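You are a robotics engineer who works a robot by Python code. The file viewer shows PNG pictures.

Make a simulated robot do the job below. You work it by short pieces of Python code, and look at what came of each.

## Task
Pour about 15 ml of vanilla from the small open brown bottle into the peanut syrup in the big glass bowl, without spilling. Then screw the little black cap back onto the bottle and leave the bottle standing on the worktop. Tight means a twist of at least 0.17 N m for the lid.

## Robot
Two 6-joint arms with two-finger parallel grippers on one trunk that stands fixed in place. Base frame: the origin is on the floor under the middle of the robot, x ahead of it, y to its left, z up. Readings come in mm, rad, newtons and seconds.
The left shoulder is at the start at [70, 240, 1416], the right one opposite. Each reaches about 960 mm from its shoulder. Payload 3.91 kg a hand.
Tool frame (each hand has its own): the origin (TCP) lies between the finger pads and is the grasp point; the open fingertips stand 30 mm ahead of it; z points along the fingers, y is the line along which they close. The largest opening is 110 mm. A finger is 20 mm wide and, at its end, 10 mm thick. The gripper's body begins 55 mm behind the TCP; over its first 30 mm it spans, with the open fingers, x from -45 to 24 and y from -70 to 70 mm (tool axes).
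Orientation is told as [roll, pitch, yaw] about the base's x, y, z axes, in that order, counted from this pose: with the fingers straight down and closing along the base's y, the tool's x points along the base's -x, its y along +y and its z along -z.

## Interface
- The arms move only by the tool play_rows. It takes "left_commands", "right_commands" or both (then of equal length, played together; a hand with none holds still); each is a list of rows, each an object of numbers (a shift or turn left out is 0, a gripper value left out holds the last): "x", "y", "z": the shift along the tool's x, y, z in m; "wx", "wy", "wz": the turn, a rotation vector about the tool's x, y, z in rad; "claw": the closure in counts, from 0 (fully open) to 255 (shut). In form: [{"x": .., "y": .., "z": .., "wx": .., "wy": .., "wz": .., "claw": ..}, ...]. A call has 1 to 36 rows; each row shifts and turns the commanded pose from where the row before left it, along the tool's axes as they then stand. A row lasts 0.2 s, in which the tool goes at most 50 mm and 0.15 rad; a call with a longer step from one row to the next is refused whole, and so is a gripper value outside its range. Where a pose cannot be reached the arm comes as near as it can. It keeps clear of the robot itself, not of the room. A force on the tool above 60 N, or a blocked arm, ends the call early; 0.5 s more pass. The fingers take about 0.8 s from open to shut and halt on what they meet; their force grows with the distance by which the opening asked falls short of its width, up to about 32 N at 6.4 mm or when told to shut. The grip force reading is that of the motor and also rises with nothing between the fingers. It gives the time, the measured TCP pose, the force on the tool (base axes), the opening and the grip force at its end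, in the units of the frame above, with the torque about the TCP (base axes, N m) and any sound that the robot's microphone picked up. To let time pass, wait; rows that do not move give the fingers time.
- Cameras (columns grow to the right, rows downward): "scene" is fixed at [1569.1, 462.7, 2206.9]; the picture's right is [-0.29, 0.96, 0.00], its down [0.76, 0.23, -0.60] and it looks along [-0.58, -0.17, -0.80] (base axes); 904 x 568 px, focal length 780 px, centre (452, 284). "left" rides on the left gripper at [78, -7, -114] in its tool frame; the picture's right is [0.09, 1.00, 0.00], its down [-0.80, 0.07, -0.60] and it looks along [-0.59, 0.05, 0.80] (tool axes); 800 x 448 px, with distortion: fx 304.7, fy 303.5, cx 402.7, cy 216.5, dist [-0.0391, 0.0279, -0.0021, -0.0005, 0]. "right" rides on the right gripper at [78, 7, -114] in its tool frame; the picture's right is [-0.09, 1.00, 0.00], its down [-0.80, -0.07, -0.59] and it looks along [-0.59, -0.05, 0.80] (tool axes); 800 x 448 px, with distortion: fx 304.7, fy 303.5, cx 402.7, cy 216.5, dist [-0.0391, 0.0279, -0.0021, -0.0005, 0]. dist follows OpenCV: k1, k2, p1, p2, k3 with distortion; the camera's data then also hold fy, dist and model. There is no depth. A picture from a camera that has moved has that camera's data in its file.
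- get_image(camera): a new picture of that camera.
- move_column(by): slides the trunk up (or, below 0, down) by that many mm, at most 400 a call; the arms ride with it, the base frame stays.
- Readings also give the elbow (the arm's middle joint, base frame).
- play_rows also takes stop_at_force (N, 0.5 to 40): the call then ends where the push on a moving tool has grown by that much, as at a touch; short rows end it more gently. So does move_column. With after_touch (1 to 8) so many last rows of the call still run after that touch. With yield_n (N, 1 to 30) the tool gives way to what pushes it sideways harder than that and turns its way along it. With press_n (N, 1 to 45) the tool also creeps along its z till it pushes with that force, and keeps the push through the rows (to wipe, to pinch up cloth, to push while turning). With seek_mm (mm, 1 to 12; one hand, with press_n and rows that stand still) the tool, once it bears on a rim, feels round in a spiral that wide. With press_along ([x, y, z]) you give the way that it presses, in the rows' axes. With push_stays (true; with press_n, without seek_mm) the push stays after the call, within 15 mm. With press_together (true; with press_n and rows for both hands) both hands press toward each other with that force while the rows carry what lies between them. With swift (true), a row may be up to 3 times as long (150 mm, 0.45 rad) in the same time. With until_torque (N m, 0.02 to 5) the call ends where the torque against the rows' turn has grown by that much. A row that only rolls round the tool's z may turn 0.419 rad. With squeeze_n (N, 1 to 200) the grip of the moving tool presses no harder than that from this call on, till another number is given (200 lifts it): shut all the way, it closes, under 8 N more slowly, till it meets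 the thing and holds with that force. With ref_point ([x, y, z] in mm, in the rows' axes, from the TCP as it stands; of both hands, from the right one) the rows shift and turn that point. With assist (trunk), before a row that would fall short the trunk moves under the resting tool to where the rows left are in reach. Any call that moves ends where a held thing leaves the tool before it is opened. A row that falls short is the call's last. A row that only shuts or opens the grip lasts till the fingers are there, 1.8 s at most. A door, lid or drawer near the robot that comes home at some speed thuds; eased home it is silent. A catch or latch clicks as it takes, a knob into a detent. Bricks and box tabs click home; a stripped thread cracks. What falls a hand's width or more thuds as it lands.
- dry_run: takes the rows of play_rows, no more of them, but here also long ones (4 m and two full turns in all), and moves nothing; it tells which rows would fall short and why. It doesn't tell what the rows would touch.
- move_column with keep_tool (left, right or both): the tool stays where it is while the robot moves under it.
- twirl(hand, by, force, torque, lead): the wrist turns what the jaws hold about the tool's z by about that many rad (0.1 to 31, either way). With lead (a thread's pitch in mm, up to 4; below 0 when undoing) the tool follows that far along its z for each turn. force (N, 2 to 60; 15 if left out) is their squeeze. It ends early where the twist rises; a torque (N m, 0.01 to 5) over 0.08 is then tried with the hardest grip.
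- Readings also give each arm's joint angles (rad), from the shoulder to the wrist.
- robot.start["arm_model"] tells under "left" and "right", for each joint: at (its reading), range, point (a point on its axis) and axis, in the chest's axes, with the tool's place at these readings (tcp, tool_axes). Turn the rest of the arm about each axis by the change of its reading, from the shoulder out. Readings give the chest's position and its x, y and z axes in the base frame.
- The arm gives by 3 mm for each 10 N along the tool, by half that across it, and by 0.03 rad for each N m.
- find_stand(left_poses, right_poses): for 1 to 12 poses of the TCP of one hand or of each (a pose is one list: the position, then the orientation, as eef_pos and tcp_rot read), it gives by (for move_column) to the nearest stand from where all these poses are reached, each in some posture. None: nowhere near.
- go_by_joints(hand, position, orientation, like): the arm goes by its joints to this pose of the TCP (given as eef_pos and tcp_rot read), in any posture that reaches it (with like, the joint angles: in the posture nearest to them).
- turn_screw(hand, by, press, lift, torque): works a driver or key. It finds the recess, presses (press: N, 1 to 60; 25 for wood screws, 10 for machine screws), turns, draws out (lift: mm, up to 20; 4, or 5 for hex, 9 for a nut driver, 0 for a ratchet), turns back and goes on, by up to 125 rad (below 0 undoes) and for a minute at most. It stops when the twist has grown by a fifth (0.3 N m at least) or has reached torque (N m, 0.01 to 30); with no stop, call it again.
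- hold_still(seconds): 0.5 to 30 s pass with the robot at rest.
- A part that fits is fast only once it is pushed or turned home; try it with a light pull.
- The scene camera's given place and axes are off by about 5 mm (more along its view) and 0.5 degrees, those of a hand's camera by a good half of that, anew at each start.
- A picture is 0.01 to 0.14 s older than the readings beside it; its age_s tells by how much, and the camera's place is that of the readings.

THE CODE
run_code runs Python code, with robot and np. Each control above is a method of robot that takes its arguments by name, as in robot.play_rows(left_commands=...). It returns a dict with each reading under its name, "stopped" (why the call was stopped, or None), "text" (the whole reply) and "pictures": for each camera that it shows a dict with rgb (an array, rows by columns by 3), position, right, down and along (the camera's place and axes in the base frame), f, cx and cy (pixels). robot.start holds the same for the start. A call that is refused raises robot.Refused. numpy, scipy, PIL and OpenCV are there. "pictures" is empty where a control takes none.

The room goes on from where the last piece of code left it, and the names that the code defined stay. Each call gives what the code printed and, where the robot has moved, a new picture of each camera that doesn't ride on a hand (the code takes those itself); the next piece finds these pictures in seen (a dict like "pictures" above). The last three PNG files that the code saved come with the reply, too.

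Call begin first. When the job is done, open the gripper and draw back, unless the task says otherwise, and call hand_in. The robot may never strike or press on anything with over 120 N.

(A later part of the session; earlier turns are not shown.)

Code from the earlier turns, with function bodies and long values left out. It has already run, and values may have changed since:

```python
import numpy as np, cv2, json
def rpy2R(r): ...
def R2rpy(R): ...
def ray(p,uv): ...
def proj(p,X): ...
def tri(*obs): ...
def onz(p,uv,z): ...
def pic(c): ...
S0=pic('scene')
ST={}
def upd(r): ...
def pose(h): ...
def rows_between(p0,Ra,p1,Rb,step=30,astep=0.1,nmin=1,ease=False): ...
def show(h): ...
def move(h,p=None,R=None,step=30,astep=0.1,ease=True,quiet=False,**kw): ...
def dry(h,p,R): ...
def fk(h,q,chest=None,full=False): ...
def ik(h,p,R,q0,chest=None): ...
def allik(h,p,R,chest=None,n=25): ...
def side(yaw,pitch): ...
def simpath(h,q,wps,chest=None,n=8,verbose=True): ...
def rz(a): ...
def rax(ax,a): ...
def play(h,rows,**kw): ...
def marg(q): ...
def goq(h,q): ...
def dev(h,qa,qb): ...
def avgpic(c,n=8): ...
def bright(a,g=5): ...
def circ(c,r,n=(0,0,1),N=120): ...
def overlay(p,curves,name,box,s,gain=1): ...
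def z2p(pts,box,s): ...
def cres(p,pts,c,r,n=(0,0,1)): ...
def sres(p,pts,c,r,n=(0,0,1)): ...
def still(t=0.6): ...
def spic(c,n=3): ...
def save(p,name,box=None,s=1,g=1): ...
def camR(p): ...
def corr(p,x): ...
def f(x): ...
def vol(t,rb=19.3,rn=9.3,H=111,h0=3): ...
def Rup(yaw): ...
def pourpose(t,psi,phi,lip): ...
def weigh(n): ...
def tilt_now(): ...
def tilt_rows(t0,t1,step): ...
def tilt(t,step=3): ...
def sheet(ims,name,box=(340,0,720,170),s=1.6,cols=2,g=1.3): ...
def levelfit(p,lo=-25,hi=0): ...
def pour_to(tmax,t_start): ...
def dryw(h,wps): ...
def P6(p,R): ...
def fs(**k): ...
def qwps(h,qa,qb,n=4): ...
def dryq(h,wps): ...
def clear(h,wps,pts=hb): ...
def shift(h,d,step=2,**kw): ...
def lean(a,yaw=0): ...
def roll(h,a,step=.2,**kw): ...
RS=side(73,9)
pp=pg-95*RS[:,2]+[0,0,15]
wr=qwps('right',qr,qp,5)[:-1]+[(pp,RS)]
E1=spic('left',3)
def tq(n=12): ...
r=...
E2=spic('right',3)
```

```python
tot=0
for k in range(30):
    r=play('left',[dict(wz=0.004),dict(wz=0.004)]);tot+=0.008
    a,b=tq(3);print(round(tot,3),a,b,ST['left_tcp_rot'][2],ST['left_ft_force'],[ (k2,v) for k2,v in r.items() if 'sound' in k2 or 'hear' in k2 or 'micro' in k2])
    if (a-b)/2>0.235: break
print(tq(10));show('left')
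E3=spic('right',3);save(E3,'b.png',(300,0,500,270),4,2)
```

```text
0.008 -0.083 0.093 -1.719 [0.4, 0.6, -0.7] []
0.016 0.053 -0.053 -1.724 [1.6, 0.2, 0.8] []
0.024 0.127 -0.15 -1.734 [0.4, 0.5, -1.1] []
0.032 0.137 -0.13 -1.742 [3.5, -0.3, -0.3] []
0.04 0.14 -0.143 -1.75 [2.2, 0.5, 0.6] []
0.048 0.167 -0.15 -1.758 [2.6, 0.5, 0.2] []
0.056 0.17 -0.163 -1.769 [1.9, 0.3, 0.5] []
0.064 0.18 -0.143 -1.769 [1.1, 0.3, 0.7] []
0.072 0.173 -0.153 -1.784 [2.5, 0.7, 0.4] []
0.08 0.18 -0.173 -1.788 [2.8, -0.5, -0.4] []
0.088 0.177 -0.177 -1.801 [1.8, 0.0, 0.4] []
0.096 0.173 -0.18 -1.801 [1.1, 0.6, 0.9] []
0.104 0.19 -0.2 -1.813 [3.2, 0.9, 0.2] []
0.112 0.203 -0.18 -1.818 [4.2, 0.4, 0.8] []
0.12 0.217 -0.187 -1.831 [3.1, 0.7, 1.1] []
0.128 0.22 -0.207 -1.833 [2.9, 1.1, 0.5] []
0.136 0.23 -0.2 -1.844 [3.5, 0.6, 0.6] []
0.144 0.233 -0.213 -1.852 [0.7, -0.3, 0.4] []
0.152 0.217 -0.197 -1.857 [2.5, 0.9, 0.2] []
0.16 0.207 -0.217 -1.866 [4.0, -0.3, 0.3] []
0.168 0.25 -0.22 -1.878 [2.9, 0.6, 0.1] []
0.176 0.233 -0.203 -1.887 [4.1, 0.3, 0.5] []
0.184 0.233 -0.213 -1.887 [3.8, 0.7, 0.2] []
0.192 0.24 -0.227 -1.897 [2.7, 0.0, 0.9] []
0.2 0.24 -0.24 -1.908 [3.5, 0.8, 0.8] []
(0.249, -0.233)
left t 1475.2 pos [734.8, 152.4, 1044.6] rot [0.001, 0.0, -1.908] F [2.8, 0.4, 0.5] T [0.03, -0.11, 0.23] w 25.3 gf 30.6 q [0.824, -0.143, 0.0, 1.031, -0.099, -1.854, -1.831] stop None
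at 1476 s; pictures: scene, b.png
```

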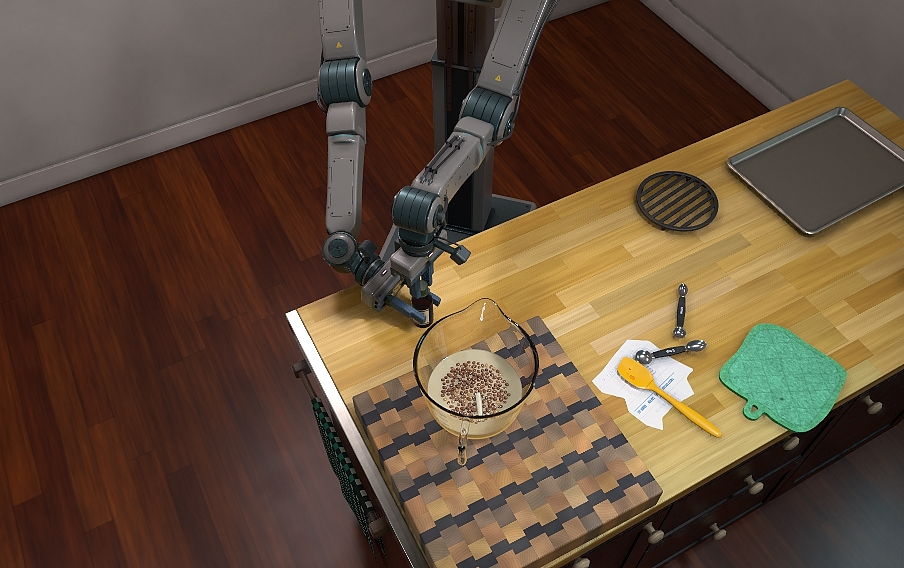

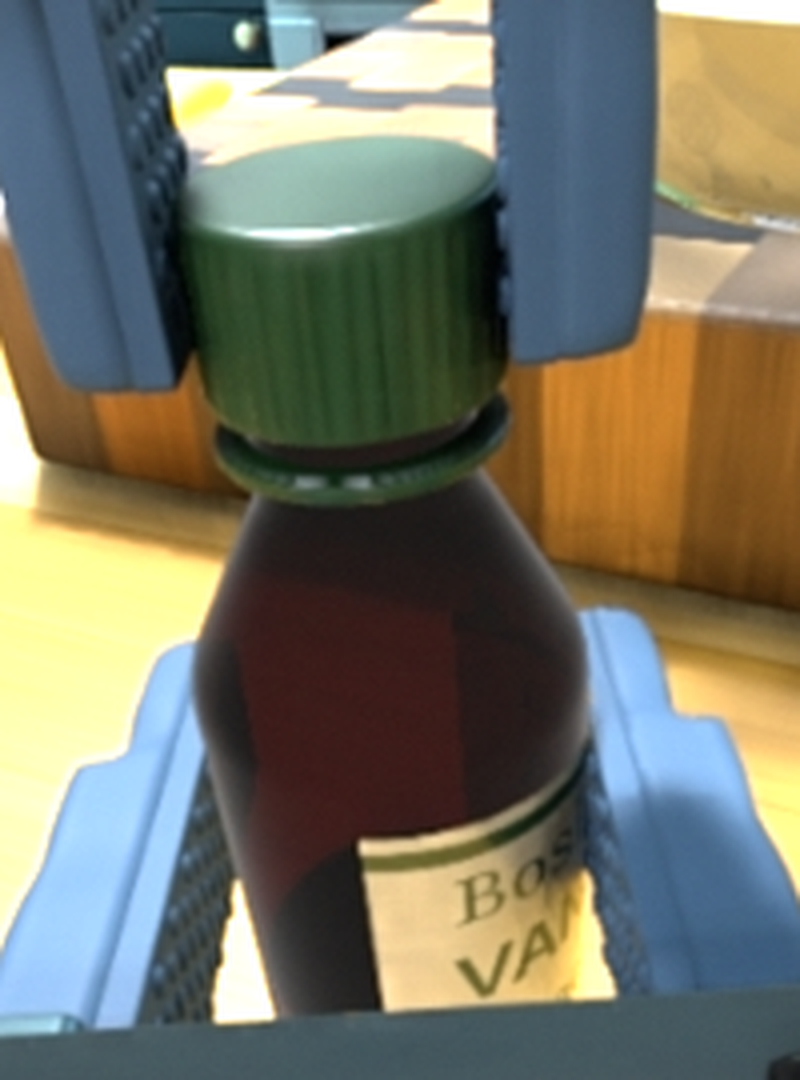

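```python
for k in range(3):
    play('left',[dict(wz=0.004),dict(wz=0.004)]);print(tq(4))
print('final',tq(10))
for k in range(5):
    play('left',[dict(wz=-0.004)]);a,b=tq(3);print(a,b)
    if a<0.08: break
play('right',[dict(claw=c) for c in (175,165,155,140,120,90,50,0,0)]);still();show('right');show('left')
E4=spic('right',3);save(E4,'b.png',(300,0,500,270),3,2)
print(dryq('right',[(pp,RS)]))
```

```text
(0.245, -0.242)
(0.265, -0.265)
(0.265, -0.227)
final (0.257, -0.23)
0.26 -0.233
0.237 -0.227
0.117 -0.11
0.09 -0.073
0.083 -0.083
right t 1503.2 pos [733.4, 146.4, 964.1] rot [-0.029, 1.417, -1.895] F [-0.3, 0.1, -0.2] T [0.0, 0.01, 0.03] w 110.2 gf 0.0 q [0.787, -0.279, 0.0, 0.367, 1.435, -0.981, 1.204] stop None
left t 1503.2 pos [735.1, 152.6, 1044.5] rot [0.001, -0.001, -1.923] F [-0.2, 0.7, 1.4] T [-0.03, 0.01, -0.02] w 25.3 gf 29.8 q [0.826, -0.143, 0.0, 1.03, -0.099, -1.854, -1.847] stop None
OK
at 1504 s; pictures: scene, b.png
```

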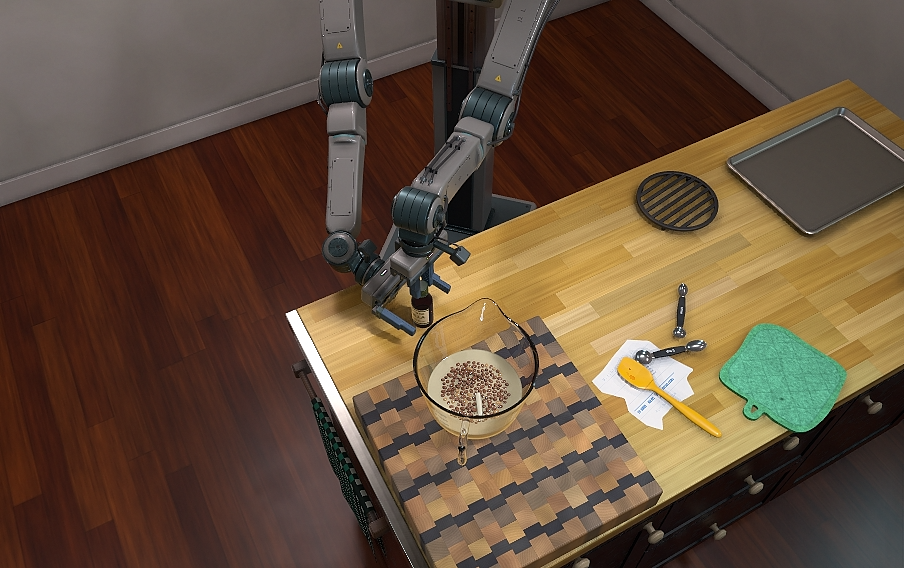

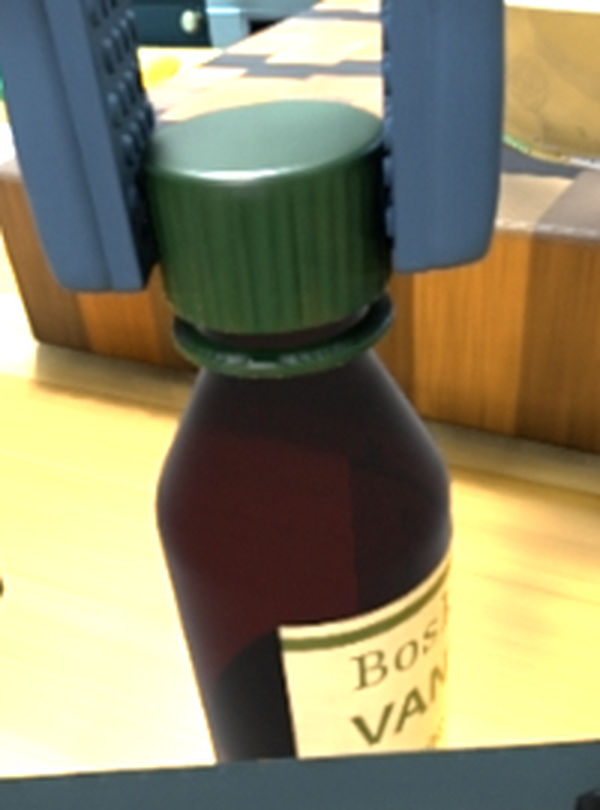

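```python
move('right',pp,RS,step=12)
shift('left',[0,0,12],step=2);r=still(4);print(r['left_mean force'])
E5=spic('right',3);save(E5,'b.png',(300,0,500,240),4,1.6)
yw=np.degrees(ST['left_tcp_rot'][2]);print(yw)
DEST=np.array([446,556.])
wps=[([735,153,1070],lean(0,yw)),([680,190,1075],lean(8,yw+8)),([590,290,1075],lean(17,yw+20)),([500,440,1072],lean(10,yw+35)),([*DEST,1060],lean(0,yw+42)),([*DEST,1044],lean(0,yw+42))]
simpath('left',np.array(ST['left_joint angles']),wps);print(dryq('left',wps),clear('left',wps))
```

```text
right t 1507.2 pos [704.9, 57.8, 992.0] rot [0.015, 1.417, -1.851] F [-0.6, 0.0, -0.7] T [0.03, -0.01, -0.02] w 110.2 gf 0.0 q [0.531, -0.185, 0.0, 0.935, 1.286, -1.155, 1.527] stop None
left t 1508.8 pos [735.2, 153.3, 1055.0] rot [0.001, -0.001, -1.923] F [0.6, 0.7, -0.4] T [-0.02, 0.0, -0.01] w 25.3 gf 31.2 q [0.831, -0.143, 0.0, 1.051, -0.099, -1.88, -1.848] stop None
[0.07, 0.04, -1.04]
-109.5495304290134
[ 735.  153. 1070.] [ 0.85 -0.14  0.    1.05 -0.1  -1.9  -1.84] err 0.0 jump 0.0 elbow [ 389.  181. 1162.]
[ 680.  190. 1075.] [ 0.64 -0.1   0.    1.45 -0.1  -1.95 -1.76] err 0.0 jump 0.06 elbow [ 332.  197. 1100.]
[ 590.  290. 1075.] [ 0.38  0.16  0.    1.87  0.17 -1.95 -1.51] err 0.0 jump 0.06 elbow [ 242.  304. 1047.]
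[ 500.  440. 1072.] [ 0.17  0.74  0.    1.94  0.77 -1.84 -1.05] err 0.0 jump 0.08 elbow [ 143.  515. 1119.]
[ 446.  556. 1060.] [-0.01  1.1   0.    1.78  1.11 -1.65 -0.99] err 0.0 jump 0.05 elbow [  89.  605. 1229.]
[ 446.  556. 1044.] [-0.01  1.06  0.    1.76  1.07 -1.65 -1.01] err 0.0 jump 0.0 elbow [  88.  598. 1216.]
OK [52, 65, 85, 145, 250, 343]
at 1513 s; pictures: scene, b.png
```

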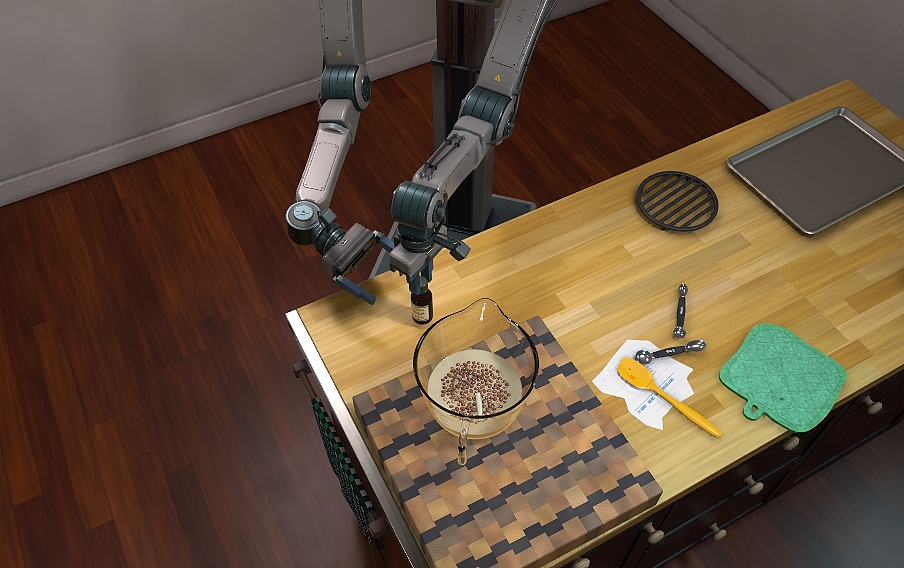

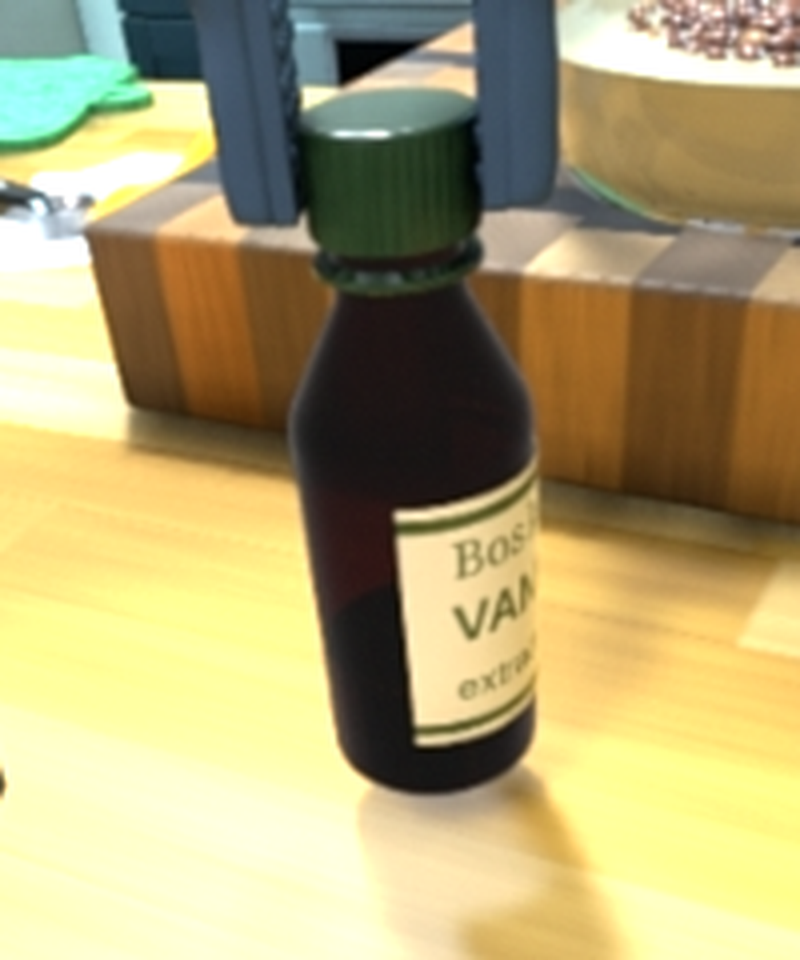

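```python
for p,R in wps[:-1]: move('left',p,R,step=12,astep=.04)
a=spic('left',3);save(a,'a.png')
```

```text
left t 1514.3 pos [733.4, 154.0, 1068.8] rot [0.0, -0.001, -1.912] F [0.2, -0.6, -0.8] T [-0.03, 0.0, -0.02] w 25.3 gf 29.9 q [0.838, -0.143, 0.0, 1.077, -0.099, -1.916, -1.843] stop None
left t 1516.2 pos [680.0, 190.5, 1075.8] rot [0.131, 0.033, -1.774] F [0.3, 0.4, -0.4] T [0.02, 0.0, -0.01] w 25.3 gf 30.6 q [0.644, -0.108, 0.0, 1.461, -0.106, -1.967, -1.766] stop None
left t 1519.4 pos [591.2, 290.6, 1074.7] rot [0.295, -0.005, -1.57] F [-0.8, 1.1, -1.5] T [-0.04, 0.05, -0.01] w 25.3 gf 30.1 q [0.382, 0.157, 0.0, 1.876, 0.171, -1.955, -1.517] stop None
left t 1523.5 pos [499.0, 439.8, 1071.1] rot [0.177, -0.044, -1.302] F [-0.3, -0.5, -0.6] T [-0.03, 0.04, -0.02] w 25.3 gf 30.6 q [0.164, 0.74, 0.0, 1.958, 0.768, -1.834, -1.033] stop None
left t 1526.9 pos [447.2, 556.3, 1059.7] rot [-0.005, -0.005, -1.18] F [0.0, -0.1, -1.0] T [0.04, -0.01, 0.02] w 25.3 gf 30.3 q [-0.016, 1.108, 0.0, 1.789, 1.117, -1.649, -0.984] stop None
at 1528 s; pictures: scene, a.png
```

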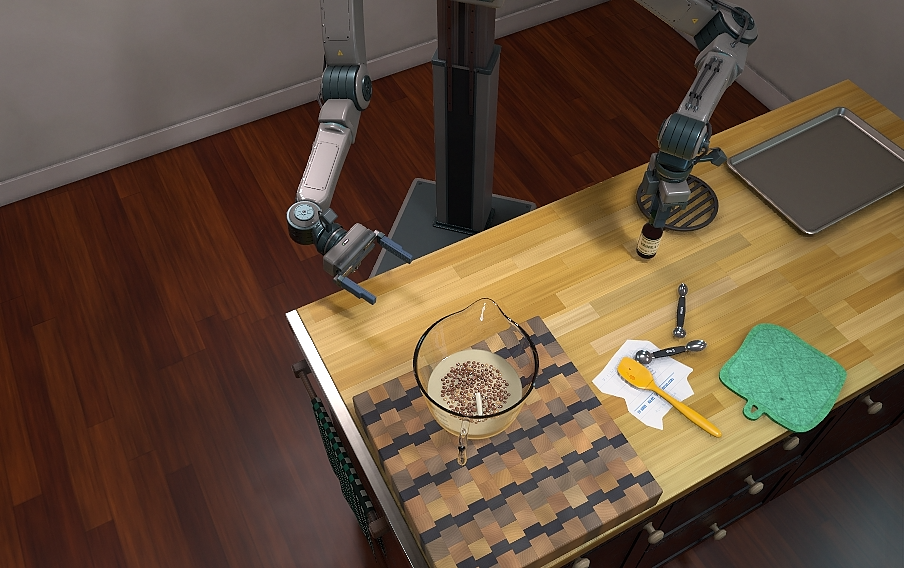

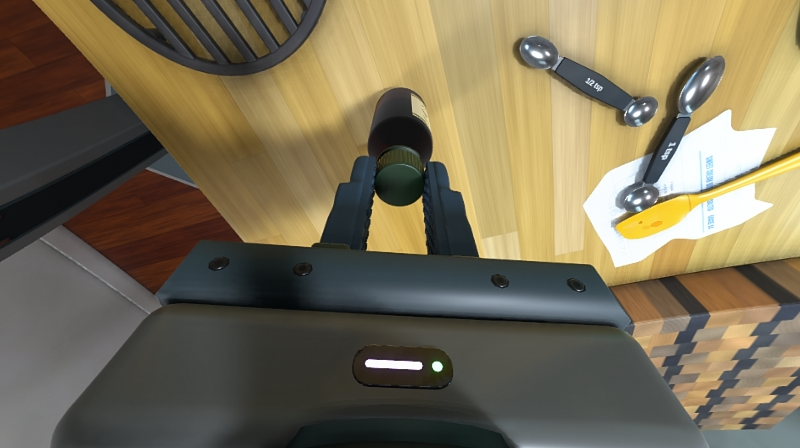

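```python
shift('left',[0,0,-22],step=1,stop_at_force=2.5);r=still(2);print(r['left_mean force'])
for i in range(4):
    if r['left_mean force'][2]>-0.1: break
    shift('left',[0,0,-0.6]);r=still(2);print(r['left_mean force'])
if r['left_mean force'][2]>-0.1:
    play('left',[dict(claw=c) for c in (205,197,188,175,150,110,60,0,0)]);still();show('left')
P,R=pose('left')
wps=[(P+[0,0,35],R),([470,530,1130],lean(12,yw+42)),([520,470,1190],lean(35,yw+42))]
print(dryq('left',wps))
a=spic('left',3);save(a,'a.png')
```

```text
STOPPED stopped in row 19 (left hand): the force on the tool changed by as much as was asked; the commanded pose now lies on the row's line, as far along as the tool got
left t 1531.9 pos [446.0, 555.6, 1043.8] rot [-0.005, -0.005, -1.18] F [-1.2, 0.5, 1.0] T [0.08, 0.06, 0.0] w 25.3 gf 30.6 q [-0.019, 1.073, 0.0, 1.772, 1.082, -1.646, -1.002] stop stopped in row 19 (left hand): the force on the tool changed by as much as was asked; the commanded pose now lies on the row's line, as far along as the tool got
[-0.34, 0.11, -0.42]
left t 1534.4 pos [445.6, 555.5, 1043.8] rot [-0.005, -0.005, -1.18] F [0.1, -0.5, 1.6] T [-0.01, -0.01, 0.03] w 25.3 gf 30.4 q [-0.023, 1.075, 0.0, 1.772, 1.084, -1.641, -1.002] stop None
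[0.19, -0.44, 1.84]
left t 1540.3 pos [445.3, 556.3, 1045.2] rot [-0.005, -0.001, -1.181] F [0.5, 0.6, 0.5] T [0.0, 0.0, 0.03] w 110.0 gf 0.1 q [-0.023, 1.073, 0.0, 1.775, 1.08, -1.644, -1.0] stop None
OK
at 1541 s; pictures: scene, a.png
```

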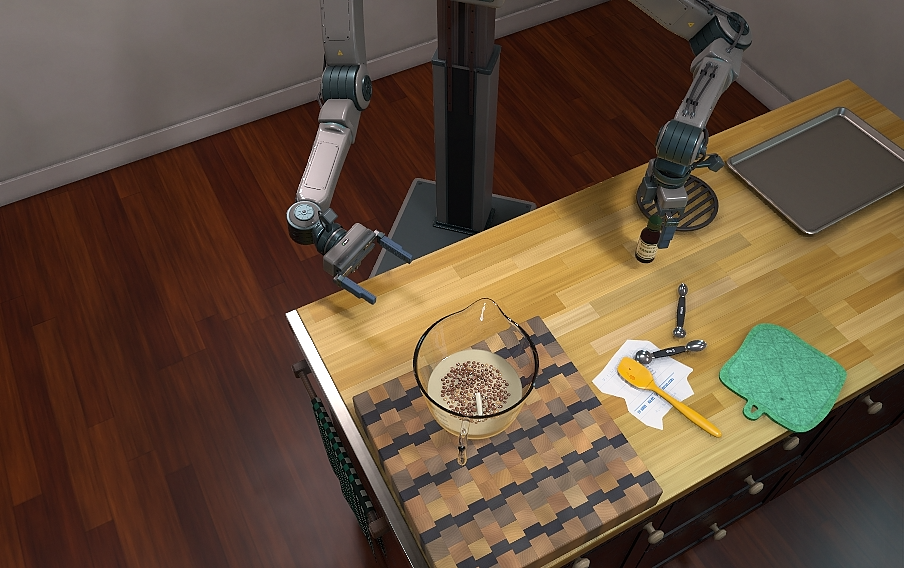

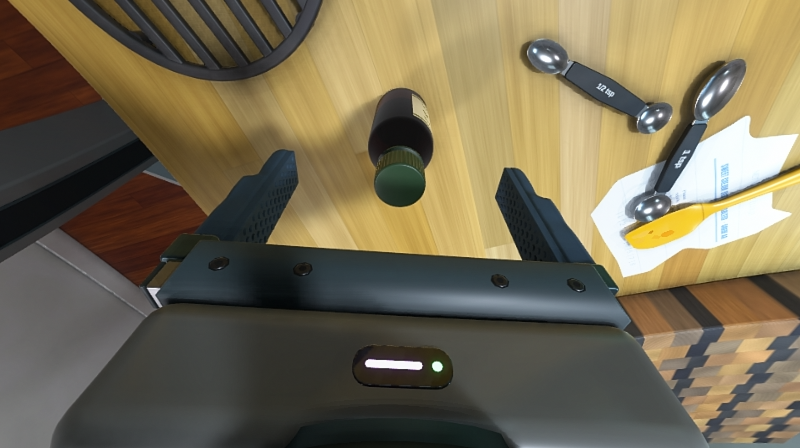

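```python
for p,R in wps: move('left',p,R,step=20)
back=wr[:-1][::-1][:3]+[(np.array([725,-170,1090.]),wr[0][1])]
d=dryq('right',back);print(d)
if d=='OK':
    for P,R in back: move('right',P,R,step=25,quiet=True)
show('right')
SF=spic('scene',5)
save(SF,'a.png',(330,150,800,500),2.6)
df=np.abs(SF['rgb']-S0['rgb']).max(2);save(np.dstack([df]*3),'b.png',None,1.3,3)
```

```text
left t 1541.8 pos [444.8, 556.1, 1078.5] rot [-0.003, -0.001, -1.181] F [0.3, -1.0, 0.4] T [-0.01, 0.01, 0.03] w 110.0 gf 0.0 q [-0.012, 1.154, 0.0, 1.812, 1.162, -1.655, -0.96] stop None
left t 1543.4 pos [471.3, 529.5, 1129.6] rot [0.193, -0.078, -1.188] F [-0.4, 0.0, -0.5] T [0.03, 0.02, 0.0] w 110.0 gf 0.0 q [-0.052, 1.306, 0.0, 1.943, 1.227, -1.421, -0.815] stop None
left t 1545.2 pos [519.2, 471.0, 1190.8] rot [0.576, -0.229, -1.242] F [-0.4, 0.5, -0.1] T [0.02, 0.02, 0.02] w 110.0 gf 0.0 q [-0.003, 1.29, 0.0, 2.124, 1.004, -1.185, -0.599] stop None
OK
right t 1553.2 pos [725.0, -170.2, 1090.9] rot [0.279, 0.006, -0.202] F [-0.7, -0.1, 0.3] T [-0.01, 0.02, 0.02] w 110.2 gf 0.1 q [0.798, -0.03, 0.0, 1.208, 0.272, -1.93, 0.328] stop None
at 1554 s; pictures: scene, a.png, b.png
```

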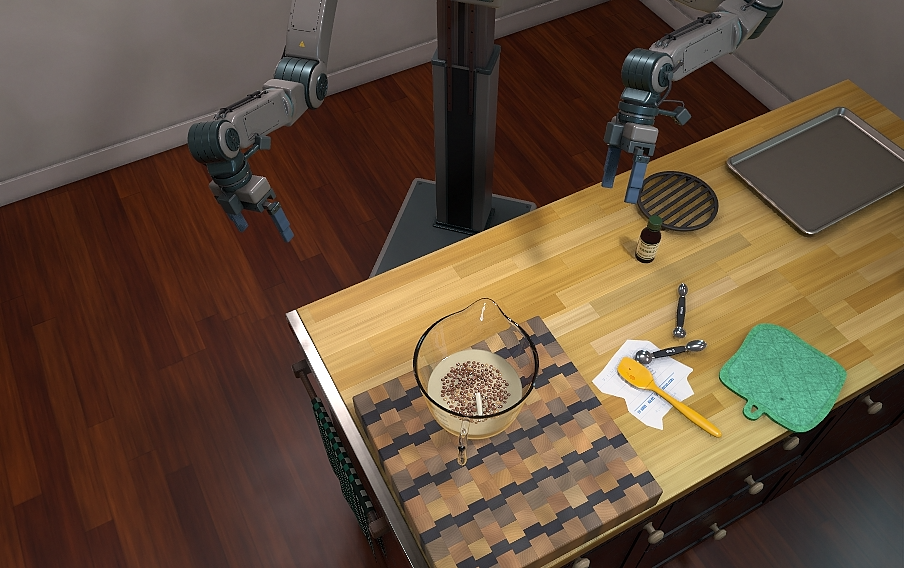

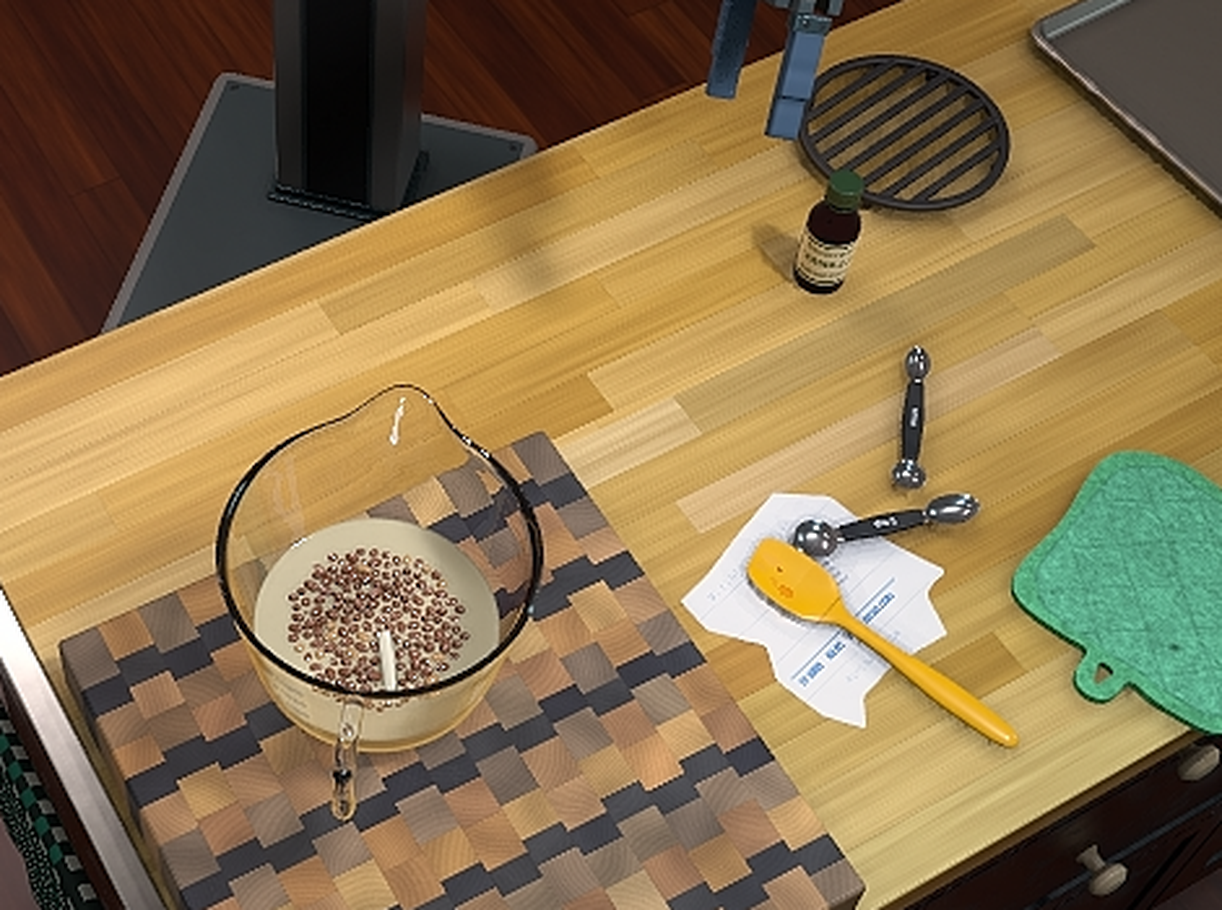

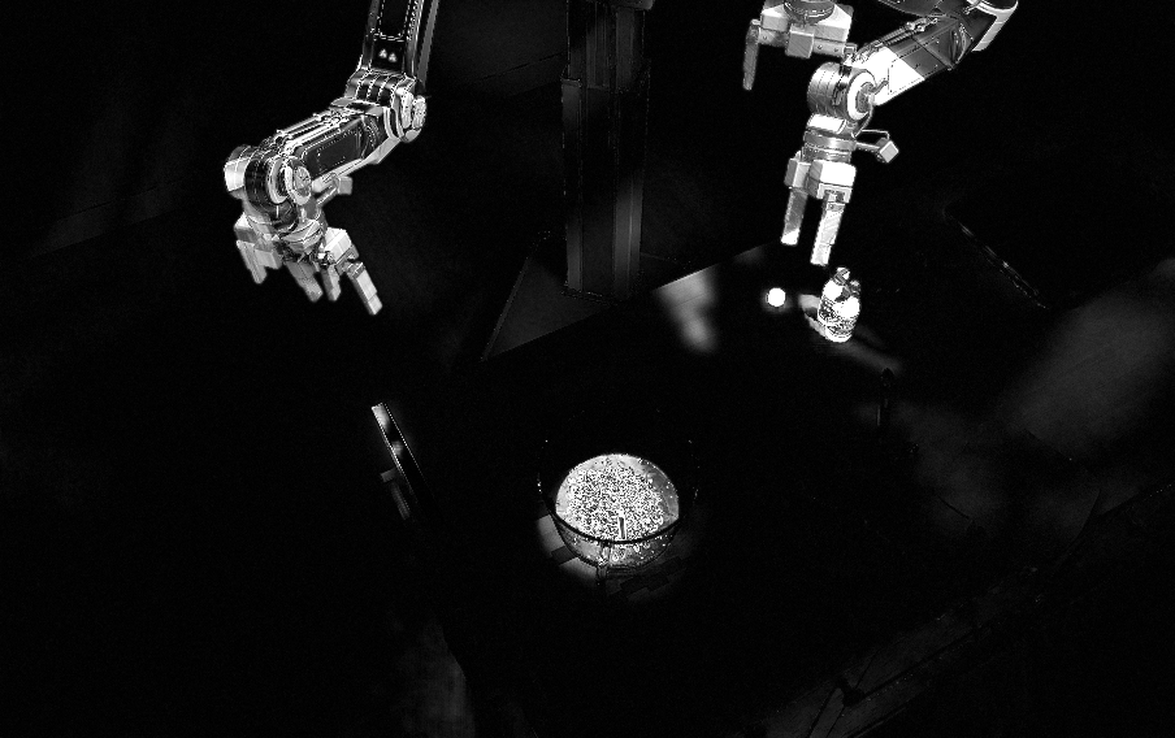

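Request:
hand_in()

```text
Handed in.
```

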